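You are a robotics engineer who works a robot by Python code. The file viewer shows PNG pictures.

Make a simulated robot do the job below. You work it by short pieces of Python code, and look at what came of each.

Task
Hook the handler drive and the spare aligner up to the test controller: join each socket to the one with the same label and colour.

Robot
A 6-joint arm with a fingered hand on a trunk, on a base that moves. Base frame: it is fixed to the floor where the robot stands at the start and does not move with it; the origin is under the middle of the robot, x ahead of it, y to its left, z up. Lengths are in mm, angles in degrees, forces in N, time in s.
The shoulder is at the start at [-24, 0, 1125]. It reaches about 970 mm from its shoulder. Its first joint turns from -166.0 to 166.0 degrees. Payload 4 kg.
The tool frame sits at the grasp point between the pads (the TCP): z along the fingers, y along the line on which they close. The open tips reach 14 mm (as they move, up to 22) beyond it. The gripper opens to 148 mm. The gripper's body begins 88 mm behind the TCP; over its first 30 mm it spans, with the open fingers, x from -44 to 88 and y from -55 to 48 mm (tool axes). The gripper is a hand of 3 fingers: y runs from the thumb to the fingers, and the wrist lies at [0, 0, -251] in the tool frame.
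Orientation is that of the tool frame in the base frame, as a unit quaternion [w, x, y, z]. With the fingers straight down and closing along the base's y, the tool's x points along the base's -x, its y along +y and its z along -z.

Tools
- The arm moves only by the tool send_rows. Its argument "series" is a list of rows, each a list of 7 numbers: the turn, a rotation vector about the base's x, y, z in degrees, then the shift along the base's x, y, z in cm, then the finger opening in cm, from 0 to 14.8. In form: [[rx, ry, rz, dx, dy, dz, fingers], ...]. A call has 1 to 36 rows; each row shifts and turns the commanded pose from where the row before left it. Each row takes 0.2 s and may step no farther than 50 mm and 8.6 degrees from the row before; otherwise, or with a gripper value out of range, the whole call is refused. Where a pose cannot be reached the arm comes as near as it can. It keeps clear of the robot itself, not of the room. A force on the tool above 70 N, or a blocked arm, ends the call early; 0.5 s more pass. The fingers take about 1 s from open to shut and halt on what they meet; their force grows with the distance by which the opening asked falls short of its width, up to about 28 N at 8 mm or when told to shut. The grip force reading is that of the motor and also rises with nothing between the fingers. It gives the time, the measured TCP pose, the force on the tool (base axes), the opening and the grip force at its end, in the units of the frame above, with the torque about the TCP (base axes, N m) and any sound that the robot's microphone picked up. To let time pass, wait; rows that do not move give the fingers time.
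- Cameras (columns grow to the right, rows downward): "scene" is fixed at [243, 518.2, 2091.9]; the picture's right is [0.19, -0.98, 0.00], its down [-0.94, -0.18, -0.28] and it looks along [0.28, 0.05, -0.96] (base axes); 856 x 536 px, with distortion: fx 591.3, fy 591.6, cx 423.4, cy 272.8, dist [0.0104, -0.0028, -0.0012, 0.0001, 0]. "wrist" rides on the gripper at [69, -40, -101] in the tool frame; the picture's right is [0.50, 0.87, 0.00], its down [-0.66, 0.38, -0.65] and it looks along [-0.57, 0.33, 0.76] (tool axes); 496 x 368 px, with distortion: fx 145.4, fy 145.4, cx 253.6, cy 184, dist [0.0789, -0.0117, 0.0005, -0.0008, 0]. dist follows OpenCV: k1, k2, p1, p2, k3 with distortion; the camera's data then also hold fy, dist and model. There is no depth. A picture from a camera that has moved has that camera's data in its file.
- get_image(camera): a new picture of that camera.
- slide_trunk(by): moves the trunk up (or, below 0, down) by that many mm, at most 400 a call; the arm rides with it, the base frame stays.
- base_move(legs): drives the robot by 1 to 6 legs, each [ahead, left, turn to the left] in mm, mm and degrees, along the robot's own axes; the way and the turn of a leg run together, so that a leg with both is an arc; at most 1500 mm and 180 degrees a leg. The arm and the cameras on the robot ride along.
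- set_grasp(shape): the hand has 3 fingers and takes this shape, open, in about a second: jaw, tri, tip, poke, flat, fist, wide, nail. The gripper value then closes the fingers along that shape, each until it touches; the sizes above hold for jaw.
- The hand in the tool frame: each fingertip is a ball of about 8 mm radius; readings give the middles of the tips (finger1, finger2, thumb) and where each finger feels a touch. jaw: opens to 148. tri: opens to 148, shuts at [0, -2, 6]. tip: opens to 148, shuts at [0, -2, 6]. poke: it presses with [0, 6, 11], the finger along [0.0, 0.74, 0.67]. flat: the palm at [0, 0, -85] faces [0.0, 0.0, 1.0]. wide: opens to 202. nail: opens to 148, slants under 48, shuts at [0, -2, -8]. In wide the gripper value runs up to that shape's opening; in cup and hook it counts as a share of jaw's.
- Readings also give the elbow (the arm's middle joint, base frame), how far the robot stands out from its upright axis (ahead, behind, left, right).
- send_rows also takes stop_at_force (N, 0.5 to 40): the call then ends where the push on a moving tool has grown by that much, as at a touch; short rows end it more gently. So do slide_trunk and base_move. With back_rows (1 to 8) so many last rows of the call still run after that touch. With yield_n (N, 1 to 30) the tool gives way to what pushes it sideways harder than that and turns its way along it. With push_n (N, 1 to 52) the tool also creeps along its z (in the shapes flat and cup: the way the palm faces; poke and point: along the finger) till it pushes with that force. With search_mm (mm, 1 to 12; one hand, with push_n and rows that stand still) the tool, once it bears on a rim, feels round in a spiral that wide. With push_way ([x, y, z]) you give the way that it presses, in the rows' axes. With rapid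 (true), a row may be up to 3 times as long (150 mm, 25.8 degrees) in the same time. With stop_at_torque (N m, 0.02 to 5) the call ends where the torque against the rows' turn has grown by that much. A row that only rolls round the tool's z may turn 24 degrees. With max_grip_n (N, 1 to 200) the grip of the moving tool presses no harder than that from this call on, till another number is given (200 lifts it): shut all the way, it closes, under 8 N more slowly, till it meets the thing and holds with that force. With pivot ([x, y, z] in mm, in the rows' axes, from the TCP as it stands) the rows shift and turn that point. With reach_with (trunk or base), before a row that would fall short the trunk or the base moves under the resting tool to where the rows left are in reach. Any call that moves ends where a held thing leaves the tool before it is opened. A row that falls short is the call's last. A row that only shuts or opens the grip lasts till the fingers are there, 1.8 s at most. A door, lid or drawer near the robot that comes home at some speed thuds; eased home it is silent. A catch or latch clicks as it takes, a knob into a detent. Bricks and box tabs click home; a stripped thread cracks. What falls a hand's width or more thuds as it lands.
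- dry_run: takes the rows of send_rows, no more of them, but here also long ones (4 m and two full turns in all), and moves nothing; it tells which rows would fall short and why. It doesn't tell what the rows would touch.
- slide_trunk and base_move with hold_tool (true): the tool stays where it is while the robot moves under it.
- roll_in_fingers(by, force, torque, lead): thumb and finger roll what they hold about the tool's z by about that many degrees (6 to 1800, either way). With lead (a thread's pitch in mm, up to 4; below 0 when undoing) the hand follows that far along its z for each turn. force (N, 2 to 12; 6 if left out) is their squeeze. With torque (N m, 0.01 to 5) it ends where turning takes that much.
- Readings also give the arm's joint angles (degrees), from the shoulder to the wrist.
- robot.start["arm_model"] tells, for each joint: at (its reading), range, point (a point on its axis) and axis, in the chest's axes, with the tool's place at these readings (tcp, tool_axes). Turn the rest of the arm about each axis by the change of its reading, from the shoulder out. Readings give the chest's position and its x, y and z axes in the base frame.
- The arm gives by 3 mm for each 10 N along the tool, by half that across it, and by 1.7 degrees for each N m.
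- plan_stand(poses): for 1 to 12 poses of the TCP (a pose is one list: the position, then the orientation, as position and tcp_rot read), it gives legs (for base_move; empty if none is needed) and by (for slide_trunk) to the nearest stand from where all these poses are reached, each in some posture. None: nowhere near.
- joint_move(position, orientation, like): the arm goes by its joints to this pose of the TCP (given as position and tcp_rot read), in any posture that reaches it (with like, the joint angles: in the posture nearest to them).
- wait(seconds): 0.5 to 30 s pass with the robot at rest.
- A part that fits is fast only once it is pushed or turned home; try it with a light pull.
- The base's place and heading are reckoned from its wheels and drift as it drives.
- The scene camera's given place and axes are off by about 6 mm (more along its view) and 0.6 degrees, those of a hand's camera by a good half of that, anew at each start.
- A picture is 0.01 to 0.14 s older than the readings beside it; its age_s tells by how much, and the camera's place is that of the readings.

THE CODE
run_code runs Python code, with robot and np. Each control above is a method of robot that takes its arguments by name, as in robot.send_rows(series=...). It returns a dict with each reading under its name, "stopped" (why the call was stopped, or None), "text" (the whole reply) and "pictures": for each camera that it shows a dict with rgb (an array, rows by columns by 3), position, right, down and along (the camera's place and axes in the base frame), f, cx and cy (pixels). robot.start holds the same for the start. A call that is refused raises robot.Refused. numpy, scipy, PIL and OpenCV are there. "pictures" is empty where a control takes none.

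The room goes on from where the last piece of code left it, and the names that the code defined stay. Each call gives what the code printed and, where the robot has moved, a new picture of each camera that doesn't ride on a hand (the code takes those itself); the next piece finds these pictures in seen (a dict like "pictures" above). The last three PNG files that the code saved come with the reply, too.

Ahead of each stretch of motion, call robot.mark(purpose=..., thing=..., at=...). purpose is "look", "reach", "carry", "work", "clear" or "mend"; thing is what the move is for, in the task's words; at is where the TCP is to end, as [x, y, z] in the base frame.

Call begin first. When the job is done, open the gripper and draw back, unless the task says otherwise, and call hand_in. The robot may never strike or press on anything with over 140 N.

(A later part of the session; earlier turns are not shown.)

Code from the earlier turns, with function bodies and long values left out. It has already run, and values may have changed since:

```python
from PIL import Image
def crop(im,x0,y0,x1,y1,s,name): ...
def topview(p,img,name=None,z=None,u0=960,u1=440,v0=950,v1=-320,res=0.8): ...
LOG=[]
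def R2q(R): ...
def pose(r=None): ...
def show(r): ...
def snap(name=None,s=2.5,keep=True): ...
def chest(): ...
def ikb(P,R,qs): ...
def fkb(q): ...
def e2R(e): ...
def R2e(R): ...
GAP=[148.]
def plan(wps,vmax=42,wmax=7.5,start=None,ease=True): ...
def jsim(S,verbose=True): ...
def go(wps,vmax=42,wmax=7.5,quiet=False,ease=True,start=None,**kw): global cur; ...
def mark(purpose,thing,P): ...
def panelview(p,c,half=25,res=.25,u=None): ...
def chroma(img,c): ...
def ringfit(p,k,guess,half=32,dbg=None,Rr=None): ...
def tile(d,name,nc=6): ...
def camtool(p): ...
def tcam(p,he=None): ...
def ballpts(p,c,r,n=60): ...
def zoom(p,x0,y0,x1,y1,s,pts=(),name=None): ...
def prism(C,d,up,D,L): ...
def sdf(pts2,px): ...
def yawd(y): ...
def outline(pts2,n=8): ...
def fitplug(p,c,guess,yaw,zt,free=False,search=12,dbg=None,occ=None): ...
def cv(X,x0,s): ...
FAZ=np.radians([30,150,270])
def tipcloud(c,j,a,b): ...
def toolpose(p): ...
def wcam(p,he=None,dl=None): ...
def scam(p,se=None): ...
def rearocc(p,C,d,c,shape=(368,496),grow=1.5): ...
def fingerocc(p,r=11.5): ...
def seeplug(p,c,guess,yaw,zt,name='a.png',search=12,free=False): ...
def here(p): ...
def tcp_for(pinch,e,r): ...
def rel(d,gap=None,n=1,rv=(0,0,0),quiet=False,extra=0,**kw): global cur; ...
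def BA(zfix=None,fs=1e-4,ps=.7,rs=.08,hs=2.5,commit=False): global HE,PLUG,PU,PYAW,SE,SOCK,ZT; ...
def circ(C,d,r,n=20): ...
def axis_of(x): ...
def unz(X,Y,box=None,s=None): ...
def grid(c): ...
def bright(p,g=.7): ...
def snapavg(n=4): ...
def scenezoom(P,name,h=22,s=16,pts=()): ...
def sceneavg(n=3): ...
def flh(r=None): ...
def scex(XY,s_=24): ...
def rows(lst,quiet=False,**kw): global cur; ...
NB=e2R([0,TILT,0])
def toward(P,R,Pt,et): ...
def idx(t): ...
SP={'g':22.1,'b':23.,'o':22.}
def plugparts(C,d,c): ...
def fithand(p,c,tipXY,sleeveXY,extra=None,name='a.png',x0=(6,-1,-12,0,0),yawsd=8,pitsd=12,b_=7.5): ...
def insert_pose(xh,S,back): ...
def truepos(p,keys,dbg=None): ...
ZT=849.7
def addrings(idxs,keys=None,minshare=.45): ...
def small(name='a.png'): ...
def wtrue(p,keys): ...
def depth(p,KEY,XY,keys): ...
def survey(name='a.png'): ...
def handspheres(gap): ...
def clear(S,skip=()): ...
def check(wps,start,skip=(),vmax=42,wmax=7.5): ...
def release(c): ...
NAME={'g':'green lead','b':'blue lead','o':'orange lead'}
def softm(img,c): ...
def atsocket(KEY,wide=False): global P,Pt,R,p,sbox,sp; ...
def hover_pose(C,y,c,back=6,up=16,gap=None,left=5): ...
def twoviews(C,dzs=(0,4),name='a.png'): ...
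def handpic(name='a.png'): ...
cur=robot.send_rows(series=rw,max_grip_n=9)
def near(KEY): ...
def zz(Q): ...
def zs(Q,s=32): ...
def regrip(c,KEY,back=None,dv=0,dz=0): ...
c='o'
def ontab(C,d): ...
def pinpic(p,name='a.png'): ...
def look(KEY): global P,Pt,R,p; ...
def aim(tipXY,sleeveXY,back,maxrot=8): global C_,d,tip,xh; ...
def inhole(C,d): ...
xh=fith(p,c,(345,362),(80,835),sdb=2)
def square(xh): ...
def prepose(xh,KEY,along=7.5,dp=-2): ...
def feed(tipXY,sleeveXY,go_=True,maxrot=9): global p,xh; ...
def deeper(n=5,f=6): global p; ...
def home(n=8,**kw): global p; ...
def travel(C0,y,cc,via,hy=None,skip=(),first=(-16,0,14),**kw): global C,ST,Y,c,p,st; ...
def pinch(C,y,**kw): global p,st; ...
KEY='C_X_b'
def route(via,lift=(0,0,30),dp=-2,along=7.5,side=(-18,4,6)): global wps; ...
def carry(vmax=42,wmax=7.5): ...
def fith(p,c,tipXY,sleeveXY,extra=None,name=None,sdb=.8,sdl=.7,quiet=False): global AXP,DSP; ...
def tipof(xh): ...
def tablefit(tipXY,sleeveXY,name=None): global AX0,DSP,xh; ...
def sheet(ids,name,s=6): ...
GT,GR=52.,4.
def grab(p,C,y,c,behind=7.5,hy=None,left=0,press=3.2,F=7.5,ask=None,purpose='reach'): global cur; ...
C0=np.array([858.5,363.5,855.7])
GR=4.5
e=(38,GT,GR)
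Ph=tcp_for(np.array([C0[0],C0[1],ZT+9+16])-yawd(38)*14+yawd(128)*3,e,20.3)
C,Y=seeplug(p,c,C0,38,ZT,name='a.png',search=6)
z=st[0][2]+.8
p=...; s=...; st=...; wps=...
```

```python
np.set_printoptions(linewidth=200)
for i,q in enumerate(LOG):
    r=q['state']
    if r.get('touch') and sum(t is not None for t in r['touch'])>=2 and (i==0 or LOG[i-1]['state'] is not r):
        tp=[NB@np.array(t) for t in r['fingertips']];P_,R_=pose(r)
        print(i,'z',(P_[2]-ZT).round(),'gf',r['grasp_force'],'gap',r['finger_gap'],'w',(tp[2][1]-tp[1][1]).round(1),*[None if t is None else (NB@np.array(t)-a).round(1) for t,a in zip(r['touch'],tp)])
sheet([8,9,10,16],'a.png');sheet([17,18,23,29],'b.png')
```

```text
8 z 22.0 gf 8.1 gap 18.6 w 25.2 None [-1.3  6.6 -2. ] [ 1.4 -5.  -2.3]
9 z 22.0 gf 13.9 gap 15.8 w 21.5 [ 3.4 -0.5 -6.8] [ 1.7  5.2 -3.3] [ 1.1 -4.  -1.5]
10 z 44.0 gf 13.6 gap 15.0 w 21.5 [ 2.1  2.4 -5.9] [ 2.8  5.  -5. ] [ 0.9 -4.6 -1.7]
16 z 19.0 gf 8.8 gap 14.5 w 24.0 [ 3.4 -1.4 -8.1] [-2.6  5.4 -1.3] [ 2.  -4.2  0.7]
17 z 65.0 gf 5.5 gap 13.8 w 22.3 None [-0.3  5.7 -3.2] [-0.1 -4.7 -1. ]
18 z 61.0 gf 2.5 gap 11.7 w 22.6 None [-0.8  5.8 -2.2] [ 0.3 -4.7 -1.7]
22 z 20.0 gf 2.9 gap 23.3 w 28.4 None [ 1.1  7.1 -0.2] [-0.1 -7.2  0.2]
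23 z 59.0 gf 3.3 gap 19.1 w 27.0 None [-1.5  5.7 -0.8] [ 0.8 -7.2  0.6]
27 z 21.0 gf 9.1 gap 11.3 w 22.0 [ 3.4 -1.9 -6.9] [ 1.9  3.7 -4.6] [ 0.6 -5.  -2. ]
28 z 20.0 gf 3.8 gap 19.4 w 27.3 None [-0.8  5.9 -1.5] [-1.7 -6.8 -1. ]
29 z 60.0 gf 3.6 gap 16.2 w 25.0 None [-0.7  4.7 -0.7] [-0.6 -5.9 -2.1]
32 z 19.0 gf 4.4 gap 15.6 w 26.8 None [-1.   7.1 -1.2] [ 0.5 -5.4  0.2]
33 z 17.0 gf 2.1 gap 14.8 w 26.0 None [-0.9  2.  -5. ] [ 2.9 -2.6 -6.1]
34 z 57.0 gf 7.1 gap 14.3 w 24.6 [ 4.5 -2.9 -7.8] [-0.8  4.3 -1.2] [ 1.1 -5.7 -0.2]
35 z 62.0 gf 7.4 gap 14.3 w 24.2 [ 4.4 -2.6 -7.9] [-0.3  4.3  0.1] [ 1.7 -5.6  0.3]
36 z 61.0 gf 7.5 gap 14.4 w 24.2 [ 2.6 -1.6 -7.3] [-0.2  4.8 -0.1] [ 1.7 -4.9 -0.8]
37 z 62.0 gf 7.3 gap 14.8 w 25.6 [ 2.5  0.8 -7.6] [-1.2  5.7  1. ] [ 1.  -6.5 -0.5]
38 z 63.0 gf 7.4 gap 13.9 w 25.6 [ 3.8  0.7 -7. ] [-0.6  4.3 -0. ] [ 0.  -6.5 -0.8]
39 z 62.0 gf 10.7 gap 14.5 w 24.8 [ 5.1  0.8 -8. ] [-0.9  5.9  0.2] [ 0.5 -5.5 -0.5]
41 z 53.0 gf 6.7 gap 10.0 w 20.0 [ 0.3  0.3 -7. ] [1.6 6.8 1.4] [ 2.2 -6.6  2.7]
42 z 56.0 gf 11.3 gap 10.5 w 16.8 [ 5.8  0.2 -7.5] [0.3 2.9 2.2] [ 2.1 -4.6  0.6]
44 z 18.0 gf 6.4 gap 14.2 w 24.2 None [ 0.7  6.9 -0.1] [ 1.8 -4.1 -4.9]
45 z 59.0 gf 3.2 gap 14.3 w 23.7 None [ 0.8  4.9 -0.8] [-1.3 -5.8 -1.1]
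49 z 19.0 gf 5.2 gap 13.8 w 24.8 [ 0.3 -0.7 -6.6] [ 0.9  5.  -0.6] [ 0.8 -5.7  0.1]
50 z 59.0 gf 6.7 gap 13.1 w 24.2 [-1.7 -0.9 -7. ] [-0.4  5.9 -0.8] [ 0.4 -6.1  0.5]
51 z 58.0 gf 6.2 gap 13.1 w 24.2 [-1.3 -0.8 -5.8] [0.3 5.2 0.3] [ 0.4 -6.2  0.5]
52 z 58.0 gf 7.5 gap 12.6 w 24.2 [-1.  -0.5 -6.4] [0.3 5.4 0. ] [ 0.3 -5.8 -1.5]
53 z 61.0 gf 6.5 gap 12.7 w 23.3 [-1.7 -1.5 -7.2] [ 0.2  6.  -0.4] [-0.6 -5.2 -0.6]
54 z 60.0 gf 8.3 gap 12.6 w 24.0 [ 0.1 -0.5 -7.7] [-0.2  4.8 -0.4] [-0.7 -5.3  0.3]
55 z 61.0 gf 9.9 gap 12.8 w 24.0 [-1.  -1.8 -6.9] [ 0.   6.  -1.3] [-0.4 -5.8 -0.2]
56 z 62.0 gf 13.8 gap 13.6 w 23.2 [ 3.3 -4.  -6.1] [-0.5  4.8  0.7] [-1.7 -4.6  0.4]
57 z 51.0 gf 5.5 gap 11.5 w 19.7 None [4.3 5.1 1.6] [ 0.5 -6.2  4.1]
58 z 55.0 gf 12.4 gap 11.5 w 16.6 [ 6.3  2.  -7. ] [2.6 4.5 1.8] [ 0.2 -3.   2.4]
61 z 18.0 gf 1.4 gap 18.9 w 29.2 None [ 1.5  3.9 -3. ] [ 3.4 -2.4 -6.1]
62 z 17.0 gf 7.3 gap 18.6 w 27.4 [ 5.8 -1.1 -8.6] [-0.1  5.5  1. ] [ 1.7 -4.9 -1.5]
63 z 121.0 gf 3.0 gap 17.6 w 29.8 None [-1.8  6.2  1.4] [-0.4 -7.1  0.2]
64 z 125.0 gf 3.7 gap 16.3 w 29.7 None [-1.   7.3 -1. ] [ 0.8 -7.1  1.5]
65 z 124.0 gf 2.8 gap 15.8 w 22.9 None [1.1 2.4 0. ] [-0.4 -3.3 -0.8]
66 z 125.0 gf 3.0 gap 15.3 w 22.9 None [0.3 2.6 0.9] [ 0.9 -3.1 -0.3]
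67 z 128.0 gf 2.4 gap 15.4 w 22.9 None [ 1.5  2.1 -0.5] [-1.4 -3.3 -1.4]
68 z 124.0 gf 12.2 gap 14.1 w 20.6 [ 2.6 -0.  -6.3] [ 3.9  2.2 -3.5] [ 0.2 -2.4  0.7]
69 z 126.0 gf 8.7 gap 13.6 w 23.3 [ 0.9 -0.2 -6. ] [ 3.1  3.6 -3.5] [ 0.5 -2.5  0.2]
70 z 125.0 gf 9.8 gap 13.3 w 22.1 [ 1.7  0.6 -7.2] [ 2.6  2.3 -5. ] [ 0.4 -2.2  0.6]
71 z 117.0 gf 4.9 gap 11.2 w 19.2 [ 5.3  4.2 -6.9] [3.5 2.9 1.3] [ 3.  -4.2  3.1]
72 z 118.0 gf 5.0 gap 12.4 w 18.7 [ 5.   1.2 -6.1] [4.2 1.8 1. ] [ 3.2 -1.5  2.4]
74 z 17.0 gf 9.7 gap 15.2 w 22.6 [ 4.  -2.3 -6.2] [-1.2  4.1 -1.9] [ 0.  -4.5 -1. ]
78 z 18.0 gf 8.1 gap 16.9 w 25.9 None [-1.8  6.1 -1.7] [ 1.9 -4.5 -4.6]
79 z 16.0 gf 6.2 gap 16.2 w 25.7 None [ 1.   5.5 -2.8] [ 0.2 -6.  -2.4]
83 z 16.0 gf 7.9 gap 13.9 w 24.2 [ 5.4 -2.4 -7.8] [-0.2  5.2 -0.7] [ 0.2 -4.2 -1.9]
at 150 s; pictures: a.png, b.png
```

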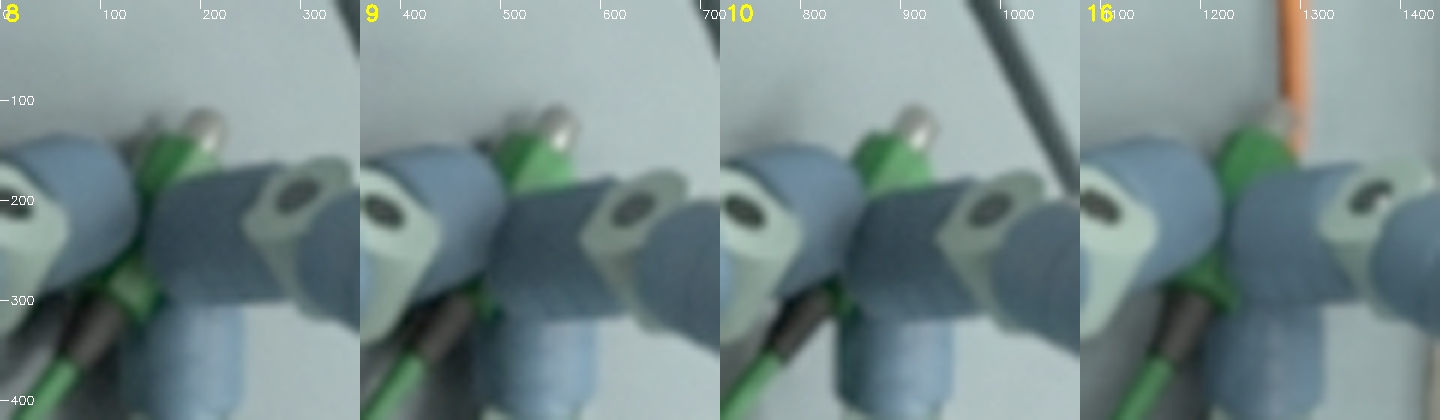

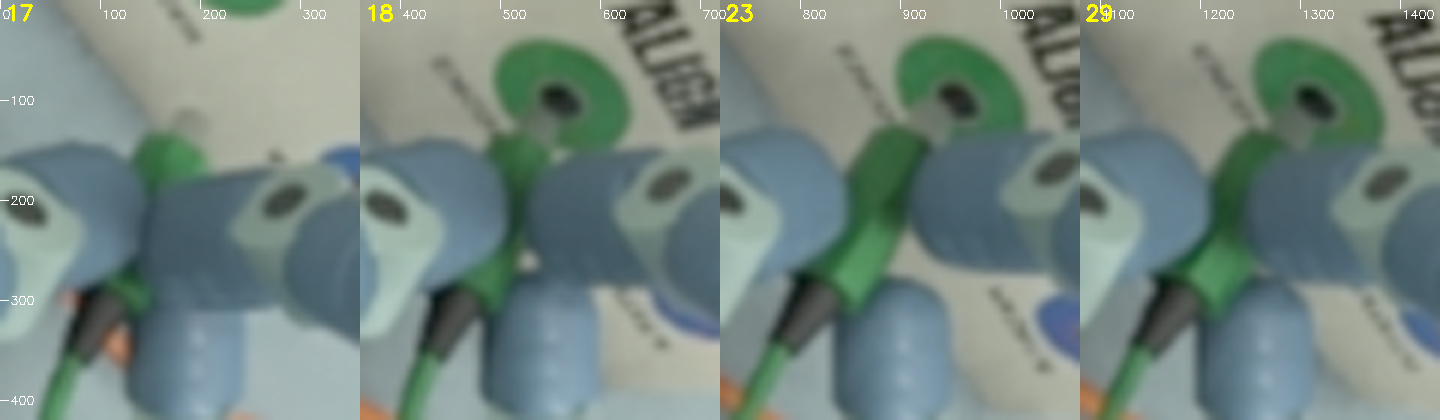

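```python
tablefit((457,266),(98,703))
Pi,ei=prepose(xh,KEY,7,-2);print(Pi,ei)
e0=(ei[0]+2,GT,GR);P1=st[0]+[4,4,-1.8]
wps=[(P1,e0,10,.5),(P1+[3,0,22],(ei[0],ei[1],2),10),(Pi,ei,10,.8)]
check(wps,st,skip=(KEY,),vmax=24)
mark('carry',NAME[c],Pi);go(wps,24,6,start=st,max_grip_n=7);flh();look(KEY)
```

```text
centre [  6.4  -0.  -11. ] yaw,pitch [-1.3  1. ] dSP -0.1 nose [ 31.9  -0.6 -10.6] axis at pinch [  0.1 -11.2] from rear 8.9 res [ 0.1 -0.   0.   0.1  0.3 -0.3 -0.1  0.1 -0.1  0.  -0. ]
[845.4 189.  915.6] [ 1.3 54.   0. ]
5 rows; joint step,err,min q5,q 5.0 0.0 34.0 [ 13.  36. 114. -22. -34.  72.] {'panel': 16, 'table': -3, 'plugs': 72}
t 151.3 P [846.7 191.4 915.7] F [-0.6  0.3 -0.7] T [0.01, -0.03, -0.01] gap 11.8 gf 3.3 stop None 
  tips [[5.6, 2.8, 3.7], [-10.6, 8.9, 5.5], [-0.1, -14.1, 6.1]] q [12.3, 36.4, 0.0, 114.3, -21.2, -33.6, 71.2] {'touch': [None, [-7.0, 3.3, 6.4], [-2.7, -9.2, 6.5]], "joints allow a turn about the tool's z of": [100.0, -240.0]}
tips flh [array([6.7, 0.4, 2.8]), array([  1.5, -13. ,  -7.1]), array([ 0.6, 12.2, -9.4])] touch [None, array([ 2.5, -6.4, -7.4]), array([ 1. ,  6.6, -9.5])]
true [846.5 190.5 915.5] [-0.5 -0.5  0. ] ['C_X_b', 'C_PADDLE_b'] [-0.  -0.   0.   0.1]
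at 151 s; pictures: scene, a.png
```

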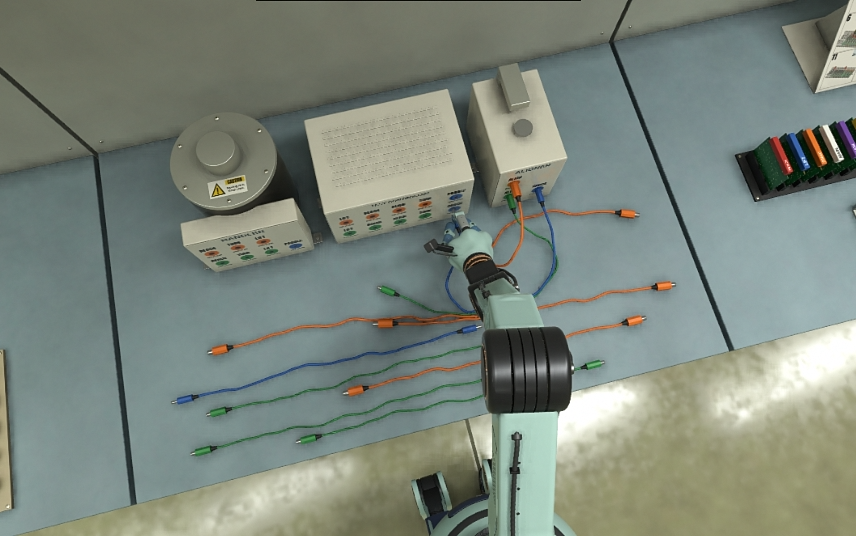

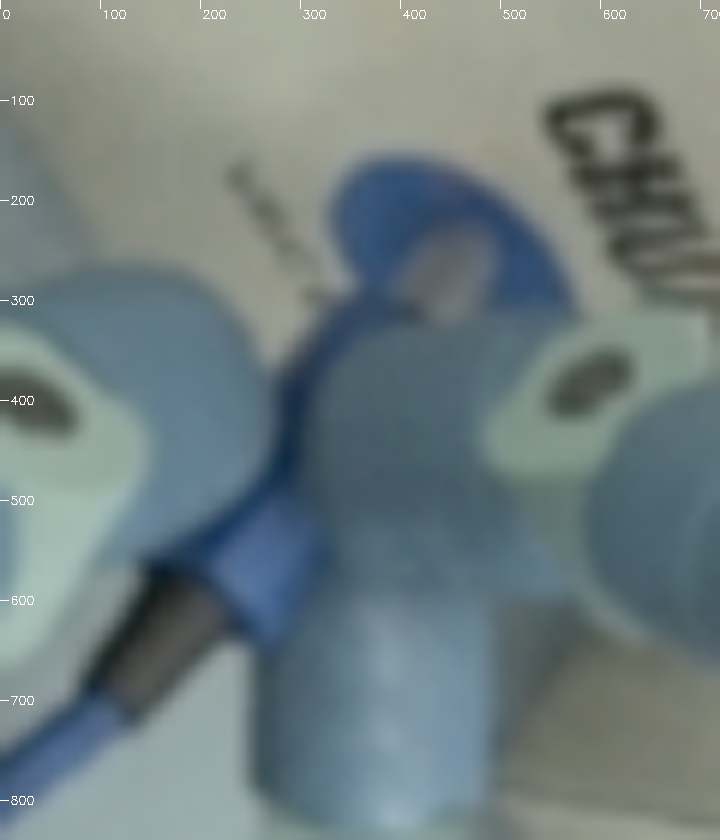

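```python
feed((464,256),(108,705))
```

```text
centre [  7.2  -0.4 -11.2] yaw,pitch [0.5 2.5] dSP 0.0 nose [ 32.6  -0.2 -10.1] axis at pinch [ -0.5 -11.5] from rear 8.1 res [-0.1 -0.1 -0.2 -0.2 -0.7  0.4  0.1  0.2  0. ]
tip-S [-2.3  4.9  7.3] dir [1.0, 0.03, 0.06] move [ 1.5 -2.5 -3.1] [ 0.   3.6 -2. ]
t 153.0 P [852.3 186.6 909.6] F [-0.4 -0.1 -0.6] T [0.02, 0.01, 0.01] gap 9.4 gf 0.1 stop stopped in row 6: the held thing left the tool; the commanded pose is now the measured one 
  tips [[11.5, 5.8, 6.5], [-11.2, 5.9, 5.6], [-0.2, -12.5, 6.1]] q [11.7, 36.7, 0.0, 111.3, -20.7, -27.1, 72.8] {"joints allow a turn about the tool's z of": [100.0, -240.0], 'stopped in row 6': 'the held thing left the tool; the commanded pose is now the measured one'}
tips flh [array([12.9,  0.7,  6.4]), array([  0.4, -10.7,  -8.8]), array([ 1. , 10.7, -8.8])] touch []
at 153 s; pictures: scene, a.png
```

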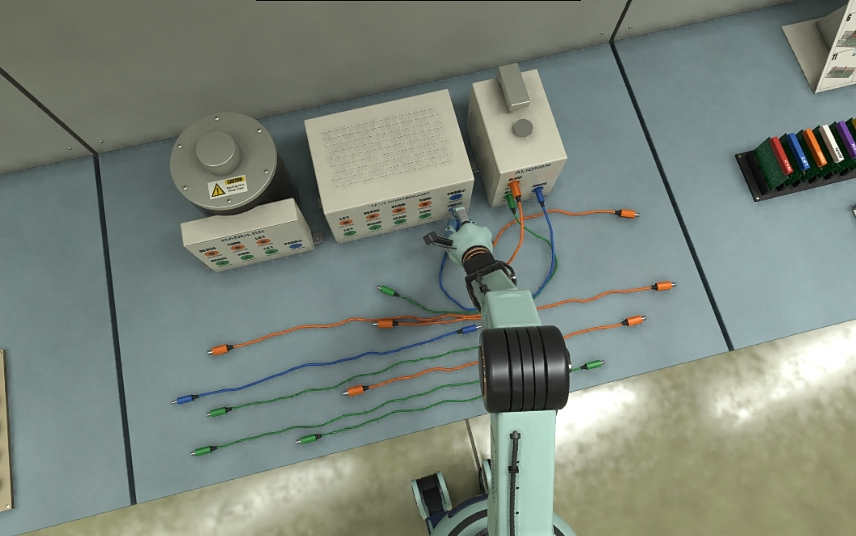

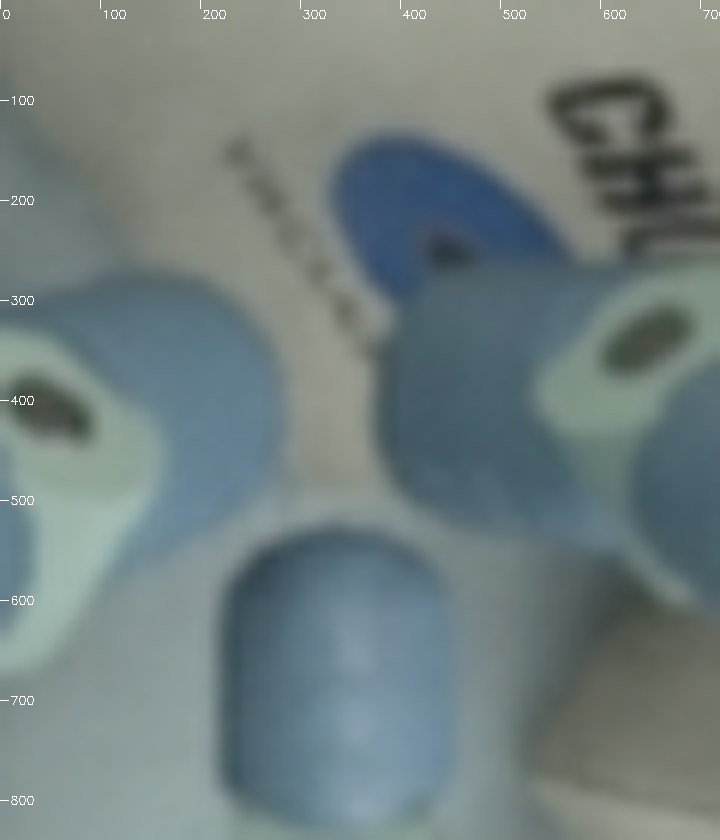

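```python
s=survey('s.png');p=snapavg();crop(bright(p)['rgb'],0,0,496,368,2.5,'w.png')
X=[];y=[];ids=[]
for i,q in enumerate(LOG):
    r=q['state']
    if i and LOG[i-1]['state'] is r: continue
    if r['finger_gap']>40: continue
    tp=np.array(r['fingertips']);rr=[tp[j,:2]@[np.cos(FAZ[j]),np.sin(FAZ[j])] for j in range(3)]
    tc=[t is not None for t in r.get('touch',[None]*3)]
    print(i,'gap',r['finger_gap'],'gf',r['grasp_force'],'r',np.round(rr,1),'z',tp[:,2],''.join('x' if t else '.' for t in tc),'2*mean-16',(2*np.mean(rr)-16).round(1))
    X.append(rr+list(tp[:,2])+[r['grasp_force'],1]);y.append(r['finger_gap'])
X=np.array(X);y=np.array(y);b=np.linalg.lstsq(X,y,rcond=None)[0];print(b.round(2).tolist(),np.std(X@b-y))
```

```text
3 gap 36.1 gf 0.1 r [24.3 24.3 25.4] z [6.7 6.4 6.3] ... 2*mean-16 33.3
5 gap 34.8 gf 0.2 r [26.6 26.1 25. ] z [6.4 6.5 5.3] ... 2*mean-16 35.8
6 gap 35.3 gf 0.1 r [26.6 26.1 25. ] z [6.4 6.5 5.3] ..x 2*mean-16 35.8
7 gap 29.1 gf 0.1 r [22.4 22.  21.4] z [5.8 6.1 6.2] ..x 2*mean-16 27.8
8 gap 18.6 gf 8.1 r [ 5.6 13.1 14.1] z [0.6 3.4 3.6] .xx 2*mean-16 5.8
9 gap 15.8 gf 13.9 r [ 1.8 12.8 11.4] z [-0.6  3.9  3.5] xxx 2*mean-16 1.3
10 gap 15.0 gf 13.6 r [ 1.1 12.8 11.4] z [-0.6  3.9  3.5] xxx 2*mean-16 0.8
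12 gap 1.0 gf 0.1 r [ 6.5  9.2 10.2] z [6.5 6.5 6.1] ... 2*mean-16 1.2
13 gap 30.6 gf 0.1 r [23.6 24.2 23.1] z [5.6 6.2 5.9] ... 2*mean-16 31.3
14 gap 30.7 gf 0.0 r [23.6 23.  23.1] z [5.6 6.5 5.9] .x. 2*mean-16 30.5
15 gap 18.0 gf 0.0 r [15.  13.4 15. ] z [5.4 4.9 5.2] .x. 2*mean-16 12.9
16 gap 14.5 gf 8.8 r [ 6.4 13.3 13.1] z [0.9 4.9 5.2] xxx 2*mean-16 5.8
17 gap 13.8 gf 5.5 r [ 4.5 12.5 11.7] z [0.  4.1 5.3] .xx 2*mean-16 3.1
18 gap 11.7 gf 2.5 r [ 9.4 13.5 11.7] z [4.2 5.9 5.3] .xx 2*mean-16 7.1
19 gap 10.7 gf 0.0 r [13.6 12.5 12.9] z [4.6 5.9 6.4] ... 2*mean-16 10.0
20 gap 28.6 gf 0.1 r [21.3 21.8 22.1] z [5.7 5.9 6.1] ... 2*mean-16 27.5
21 gap 29.3 gf 0.0 r [21.3 20.8 22.1] z [5.7 4.7 6.1] .x. 2*mean-16 26.8
22 gap 23.3 gf 2.9 r [16.2 15.8 17. ] z [4.1 3.6 5.5] .xx 2*mean-16 16.7
23 gap 19.1 gf 3.3 r [13.5 14.  16.7] z [3.8 5.3 4.7] .xx 2*mean-16 13.5
24 gap 6.1 gf 0.1 r [11.9 10.8 10.9] z [6.4 6.  6.8] ... 2*mean-16 6.4
25 gap 26.8 gf 0.1 r [22.4 20.9 20.6] z [6.3 5.4 6.1] ... 2*mean-16 26.6
26 gap 14.3 gf 0.0 r [ 9.8 16.6 16.4] z [5.6 6.5 6. ] ... 2*mean-16 12.5
27 gap 11.3 gf 9.1 r [ 3.  10.9 13.2] z [3.4 4.1 5.1] xxx 2*mean-16 2.1
28 gap 19.4 gf 3.8 r [ 9.9 14.5 15.9] z [2.6 4.6 4.9] .xx 2*mean-16 10.8
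29 gap 16.2 gf 3.6 r [ 9.4 13.8 14.4] z [3.5 5.1 5.5] .xx 2*mean-16 9.1
30 gap 13.6 gf 5.2 r [ 8.   9.5 10.8] z [3.3 4.2 4.5] ... 2*mean-16 2.9
31 gap 25.3 gf 0.1 r [20.  20.3 19.8] z [5.1 6.  6.3] ... 2*mean-16 24.1
32 gap 15.6 gf 4.4 r [10.  15.4 14.1] z [4.2 5.1 5.3] .xx 2*mean-16 10.3
33 gap 14.8 gf 2.1 r [11.7 15.2 13.1] z [3.8 5.1 4.9] .xx 2*mean-16 10.7
34 gap 14.3 gf 7.1 r [ 4.9 14.4 13.1] z [0.4 5.1 4.9] xxx 2*mean-16 5.6
35 gap 14.3 gf 7.4 r [ 4.9 14.8 13.1] z [0.4 5.  4.9] xxx 2*mean-16 5.8
36 gap 14.4 gf 7.5 r [ 5.5 14.8 13.1] z [1.4 5.  4.9] xxx 2*mean-16 6.2
37 gap 14.8 gf 7.3 r [ 5.5 14.9 14.4] z [1.4 6.  4.8] xxx 2*mean-16 7.2
38 gap 13.9 gf 7.4 r [ 5.  14.9 14.4] z [1.6 6.  4.8] xxx 2*mean-16 6.9
39 gap 14.5 gf 10.7 r [ 4.7 14.9 13.4] z [0.  6.  5.3] xxx 2*mean-16 6.0
40 gap 22.5 gf 0.0 r [14.4 18.7 18. ] z [4.3 6.1 5.2] ... 2*mean-16 18.1
41 gap 10.0 gf 6.7 r [16.2 11.6 11.5] z [5.2 5.7 5.8] xxx 2*mean-16 10.1
42 gap 10.5 gf 11.3 r [13.3  9.6 10.8] z [3.8 5.9 4.5] xxx 2*mean-16 6.4
43 gap 26.2 gf 0.1 r [21.2 21.3 20.4] z [6.1 5.6 6.5] ... 2*mean-16 25.9
44 gap 14.2 gf 6.4 r [ 6.6 13.9 13.1] z [2.9 4.4 5.3] .xx 2*mean-16 6.4
45 gap 14.3 gf 3.2 r [ 8.7 13.2 14.3] z [2.5 5.1 5.7] .xx 2*mean-16 8.2
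48 gap 26.6 gf 0.0 r [21.4 21.3 21.5] z [5.8 6.7 6.1] ... 2*mean-16 26.7
49 gap 13.8 gf 5.2 r [ 9.8 14.5 12.9] z [2.9 4.4 4.7] xxx 2*mean-16 8.8
50 gap 13.1 gf 6.7 r [ 8.3 14.2 12.9] z [2.5 5.5 4.7] xxx 2*mean-16 7.6
51 gap 13.1 gf 6.2 r [ 7.2 14.2 12.9] z [3.2 5.5 4.7] xxx 2*mean-16 6.8
52 gap 12.6 gf 7.5 r [ 7.2 14.2 12.9] z [3.2 5.5 4.7] xxx 2*mean-16 6.8
53 gap 12.7 gf 6.5 r [ 8.  14.2 11.8] z [3.2 5.5 5.4] xxx 2*mean-16 6.7
54 gap 12.6 gf 8.3 r [ 7.5 14.2 12.8] z [2.7 5.5 5.6] xxx 2*mean-16 7.0
55 gap 12.8 gf 9.9 r [ 7.5 14.2 12.8] z [2.7 5.5 5.6] xxx 2*mean-16 7.0
56 gap 13.6 gf 13.8 r [ 3.8 14.2 11.8] z [2.  5.5 5.1] xxx 2*mean-16 3.9
57 gap 11.5 gf 5.5 r [18.2  8.3 15.1] z [6.3 6.2 5.9] .xx 2*mean-16 11.7
58 gap 11.5 gf 12.4 r [13.9  7.7 12.4] z [3.9 5.2 6.2] xxx 2*mean-16 6.7
60 gap 30.8 gf 0.1 r [24.3 24.  24.7] z [6.4 6.2 6. ] ... 2*mean-16 32.6
61 gap 18.9 gf 1.4 r [14.  17.5 15. ] z [4.  4.8 4.8] .xx 2*mean-16 15.0
62 gap 18.6 gf 7.3 r [ 9.5 16.  15. ] z [2.3 5.7 4.8] xxx 2*mean-16 11.0
63 gap 17.6 gf 3.0 r [12.9 16.5 17.6] z [4.3 7.  6.3] .xx 2*mean-16 15.3
64 gap 16.3 gf 3.7 r [10.6 16.5 16.6] z [3.7 6.2 5.8] .xx 2*mean-16 13.1
65 gap 15.8 gf 2.8 r [10.6 13.  13.6] z [3.7 5.8 5. ] .xx 2*mean-16 8.8
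66 gap 15.3 gf 3.0 r [10.6 13.  13.6] z [3.7 5.8 5. ] .xx 2*mean-16 8.8
67 gap 15.4 gf 2.4 r [10.6 13.  13.6] z [3.7 5.8 5. ] .xx 2*mean-16 8.8
68 gap 14.1 gf 12.2 r [ 6.5 13.  10.9] z [1.7 5.8 3.9] xxx 2*mean-16 4.3
69 gap 13.6 gf 8.7 r [ 6.7 13.7 12.3] z [2.1 5.7 4.4] xxx 2*mean-16 5.9
70 gap 13.3 gf 9.8 r [ 6.2 13.1 12.3] z [1.9 5.  4.4] xxx 2*mean-16 5.1
71 gap 11.2 gf 4.9 r [20.1 10.1 12.4] z [5.3 6.1 6.5] xxx 2*mean-16 12.4
72 gap 12.4 gf 5.0 r [18.5 10.1 12.4] z [5.2 5.2 6.5] xxx 2*mean-16 11.3
73 gap 26.9 gf 0.1 r [21.9 21.4 21.3] z [5.5 6.2 5.9] ... 2*mean-16 27.0
74 gap 15.2 gf 9.7 r [ 6.6 12.1 13.1] z [2.3 4.4 5.1] xxx 2*mean-16 5.2
75 gap 10.0 gf 0.0 r [12.8 12.  13.1] z [5.  5.8 6. ] ... 2*mean-16 9.3
77 gap 21.5 gf 0.1 r [19.1 17.7 18.7] z [5.7 5.9 5.7] ... 2*mean-16 21.0
78 gap 16.9 gf 8.1 r [ 9.7 14.  14.4] z [2.5 5.3 5.6] .xx 2*mean-16 9.4
79 gap 16.2 gf 6.2 r [10.5 13.5 14.4] z [3.9 3.6 5.6] .xx 2*mean-16 9.7
80 gap 12.2 gf 4.7 r [ 8.1  7.9 10. ] z [3.6 2.6 3.2] ... 2*mean-16 1.3
82 gap 26.4 gf 0.2 r [20.2 20.5 20.9] z [6.  6.  6.9] ... 2*mean-16 25.1
83 gap 13.9 gf 7.9 r [ 5.9 12.8 14. ] z [2.2 5.7 5.1] xxx 2*mean-16 5.8
84 gap 11.8 gf 3.3 r [ 6.2 13.6 14.1] z [3.7 5.5 6.1] .xx 2*mean-16 6.7
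85 gap 9.4 gf 0.1 r [12.9 12.6 12.5] z [6.5 5.6 6.1] ... 2*mean-16 9.3
[0.38, 0.47, 1.13, -0.66, -1.22, -1.1, 0.09, 2.84] 1.0255010580458972
at 153 s; pictures: s.png, w.png
```

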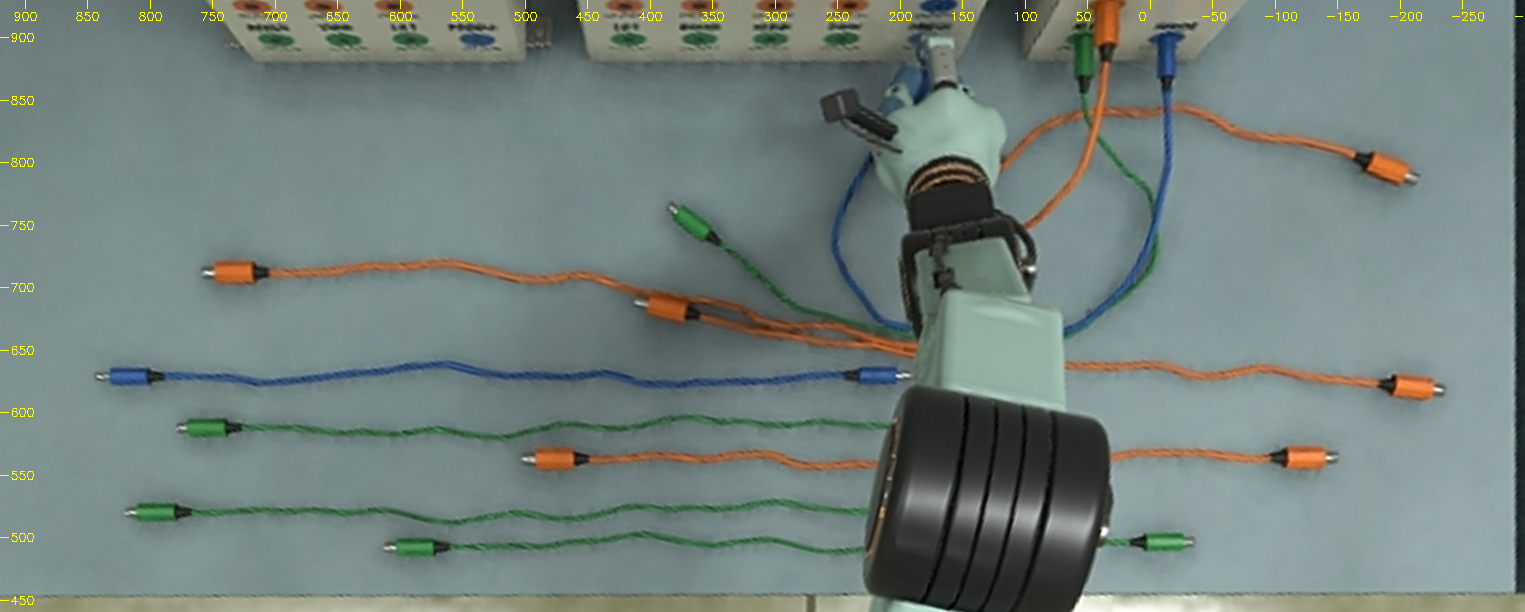

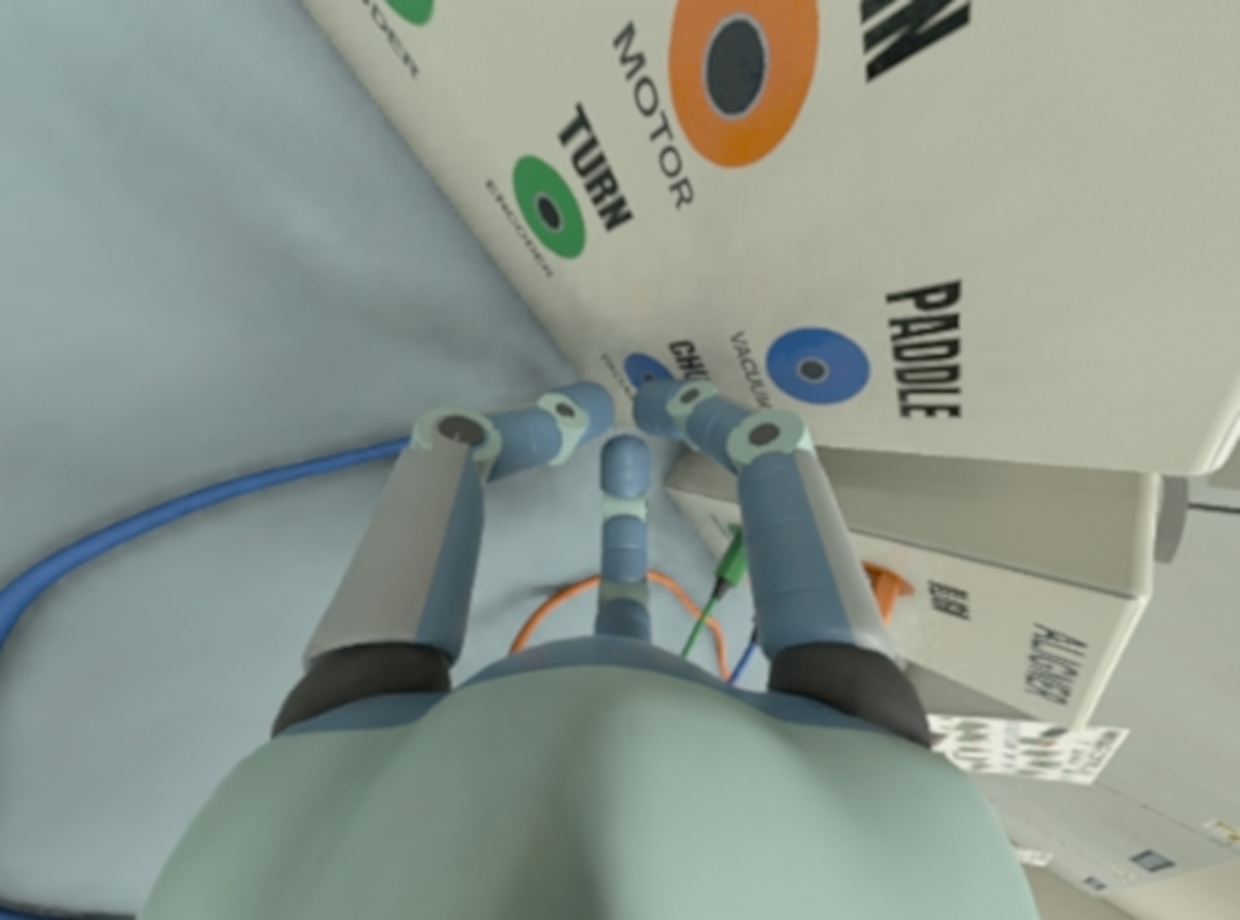

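```python
topview(wcam(p),bright(p)['rgb'],'b.png',z=ZT+5,u0=900,u1=740,v0=290,v1=90,res=.2)
topview(s,s['rgb'],'a.png',z=ZT+5,u0=900,u1=740,v0=290,v1=90,res=.2)
```

```text
at 153 s; pictures: b.png, a.png
```

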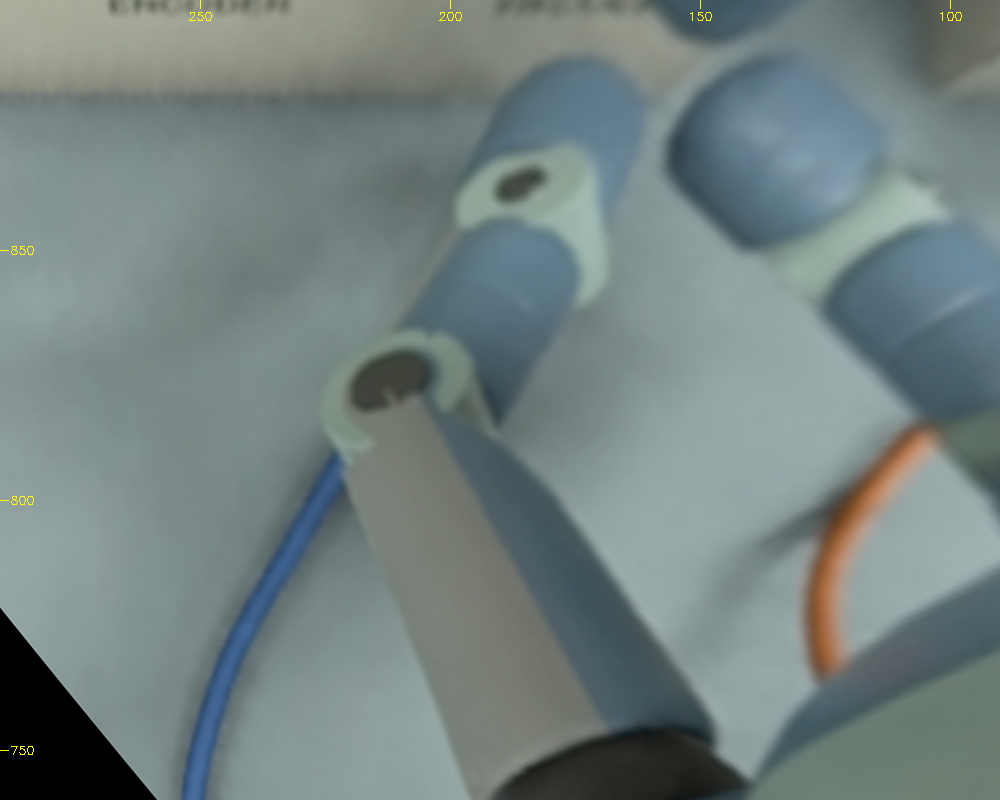

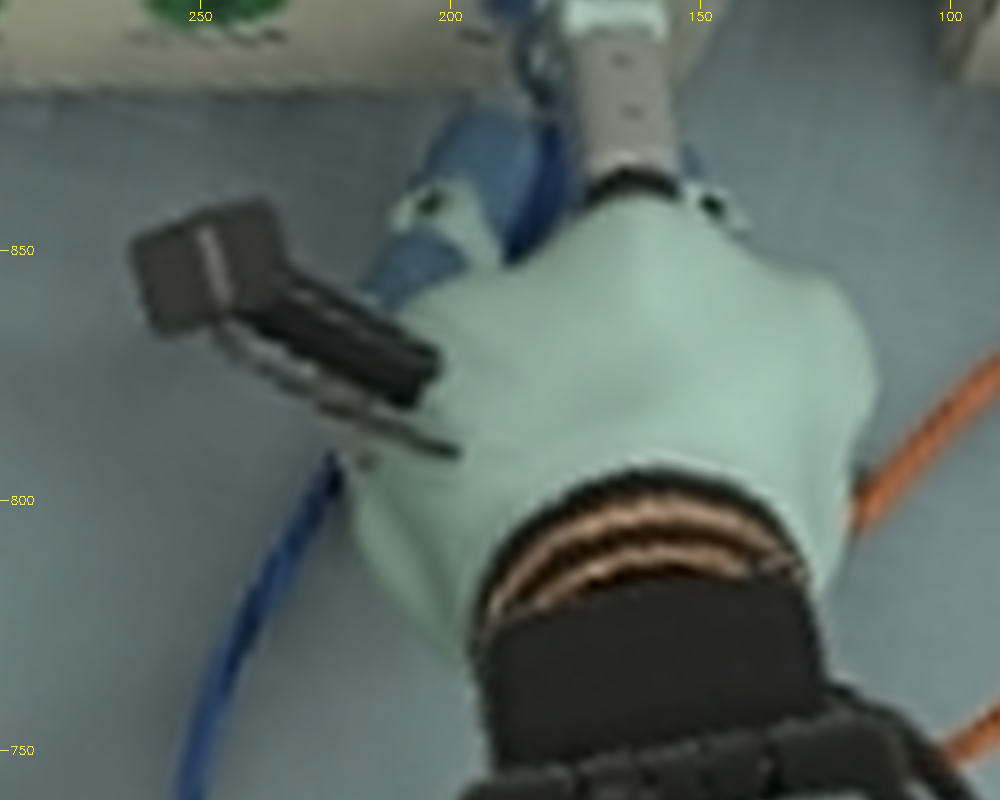

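```python
C0=np.array([858,186,855.7])
e=(-33,GT,GR);Ph=tcp_for(np.array([C0[0],C0[1],ZT+9+16])-yawd(-33)*16+yawd(57)*3,e,20.3)
st=pose();wps=[(Ph,e,26)];j,cl=check(wps,st)
mark('mend',NAME[c],Ph);go(wps,25,start=st)
p=snapavg();C,Y=seeplug(p,c,C0,-33,ZT,name='a.png',search=9)
```

```text
6 rows; joint step,err,min q5,q 15.0 0.0 27.0 [ -1.  41. 109.  46. -34.  45.] {'panel': 8, 'table': 14, 'plugs': 71}
t 154.7 P [847.4 196.7 886.7] F [-0.7 -0.  -0.4] T [-0.03, 0.03, -0.01] gap 25.5 gf 0.1 stop None 
  tips [[18.5, 10.2, 5.8], [-18.4, 10.7, 6.4], [0.1, -21.1, 6.1]] q [-1.2, 40.8, 0.0, 109.0, 46.2, -34.2, 44.9] {"joints allow a turn about the tool's z of": [120.0, -210.0]}
plug [859.1 185.8 855.7] -39.5 [] 0.064
at 155 s; pictures: scene, a.png
```

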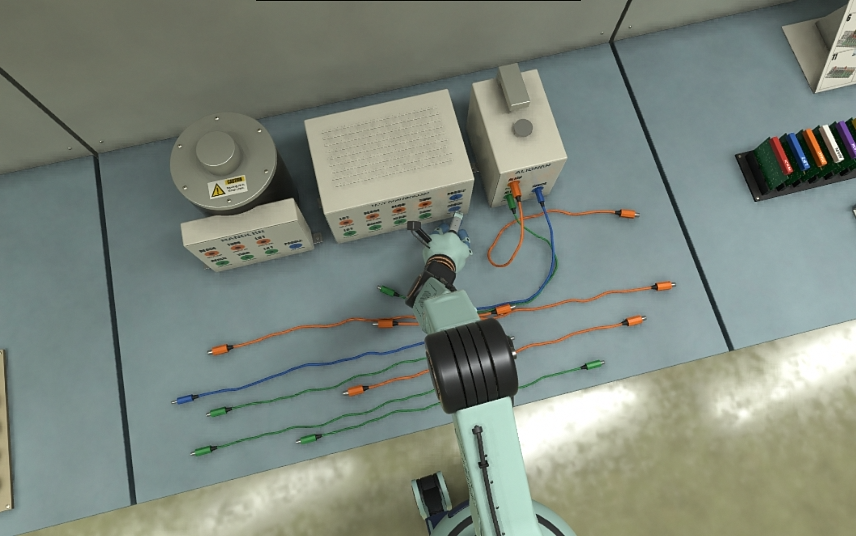

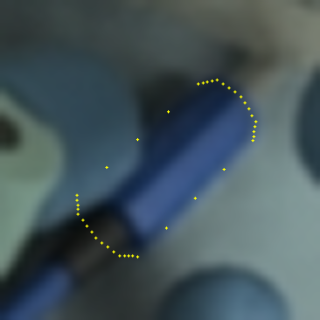

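```python
def clr(C,y,hy,g=26,behind=7.5):
    e=(hy,GT,GR);T=tcp_for(np.array([C[0],C[1],ZT+8.4])-yawd(y)*behind,e,g/2+7.3);x=np.r_[T,e,g];return clear(np.array([x,x]))
hy=next(h for h in (-37,-35,-33,-31,-29,-27) if clr(C,Y,h)['panel']>=3);print(hy)
st=grab(p,C,Y,c,behind=7.5,hy=hy,ask=.1,press=1.5,F=9,purpose='mend');GAP[0]=0;z=st[0][2]+.8
wps=[((840,192,z),(-12,GT,GR),0),((836,188,z),(6,GT,GR),0)]
mark('carry',NAME[c],wps[-1][0]);go(wps,20,6.5,start=st,quiet=True)
rows([([0,0,-2.2],0),([0,0,0],0)]);st=(np.array(wps[-1][0])-[0,0,2.2],e2R(wps[-1][1]));p=handpic()
```

```text
-37
t 156.5 P [851.3 190.6 867.8] F [-1.1  0.3  2.7] T [-0.04, -0.0, -0.03] gap 8.0 gf 8.7 stop None 
  tips [[5.9, 4.3, 7.2], [-12.0, 9.5, 5.3], [-0.5, -15.0, 5.8]] q [-1.9, 44.3, 0.0, 105.8, 52.3, -36.2, 43.3] {'touch': [[2.0, 2.3, 10.7], [-13.0, 5.1, 8.2], [-3.8, -11.0, 8.9]], "joints allow a turn about the tool's z of": [130.0, -210.0]}
tips flh [array([10.1, -0.8,  1.5]), array([  0.8, -14.2,  -7.7]), array([-0.1, 12.7, -9.8])] touch [array([10.3, -1. , -4.1]), array([  1.3, -10.9, -11.9]), array([  1.8,   7.6, -12.4])]
t 158.9 P [835.9 190.7 869. ] F [-0.1  1.6  8.3] T [0.02, -0.07, -0.06] gap 9.6 gf 8.9 stop None 
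  tips [[2.5, 0.6, 2.4], [-6.7, 8.3, 4.0], [0.4, -11.2, 3.8]] q [15.7, 42.5, 0.0, 112.1, -34.5, -37.7, 80.3] {'touch': [None, [-5.6, 3.5, 9.7], [-2.8, -7.3, 6.5]], "joints allow a turn about the tool's z of": [90.0, -250.0]}
tips flh [array([3.4, 0.7, 0.5]), array([  2.2, -10.5,  -3.7]), array([-0.1,  9.9, -6.5])] touch [None, array([ 5.9, -5.8, -8.3]), array([ 1.5,  4.9, -8.8])]
at 159 s; pictures: scene, a.png
```

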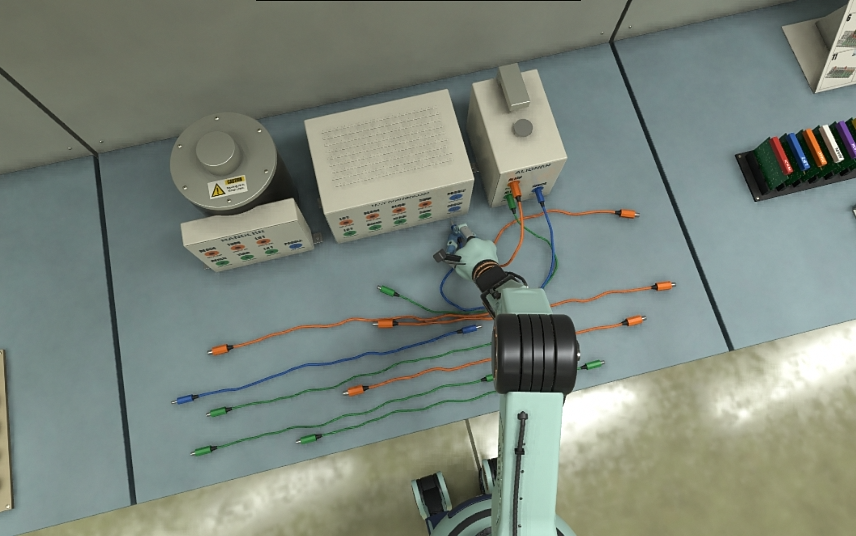

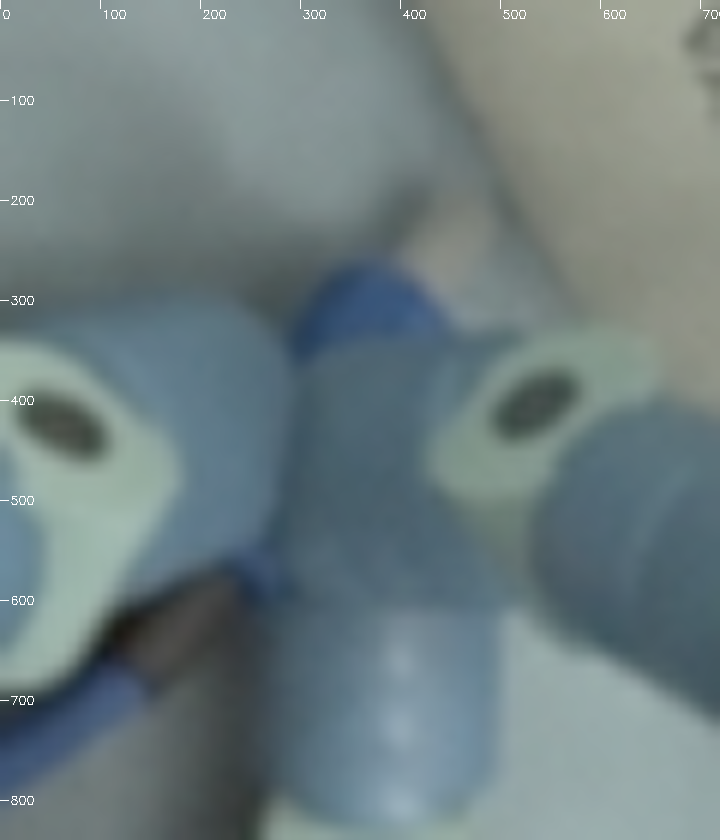

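```python
Ph,Rh=here(p);print(Ph,R2e(Rh),SP)
AX0=np.array([-.3,-11.]);xh=fith(p,c,(462,228),(128,678),sdb=2.5,sdl=.4,name='a.png');C_,d=axis_of(xh);print('heights: rear,centre,nose',[((Ph+Rh@(C_+k*d))[2]-ZT).round(1) for k in (-15,0,15,26)],(Rh@d).round(2).tolist())
Image.fromarray(grid(zoom(bright(p,.6),170,110,330,260,7))).save('b.png')
```

```text
[835.6 189.5 869.3] [ 5.8 52.6  4.2] {'g': 24.6, 'b': np.float64(25.46128343228481), 'o': 23.3}
centre [  9.5   0.5 -11.3] yaw,pitch [1.3 0.3] dSP 0.0 nose [ 35.    1.  -11.1] axis at pinch [  0.3 -11.3] from rear 5.8 res [ 0.   0.   0.   0.   0.2 -0.1  0.1  0.   0. ]
heights: rear,centre,nose [np.float64(8.4), np.float64(8.4), np.float64(8.4), np.float64(8.4)] [0.99, 0.12, -0.0]
at 159 s; pictures: a.png, b.png
```

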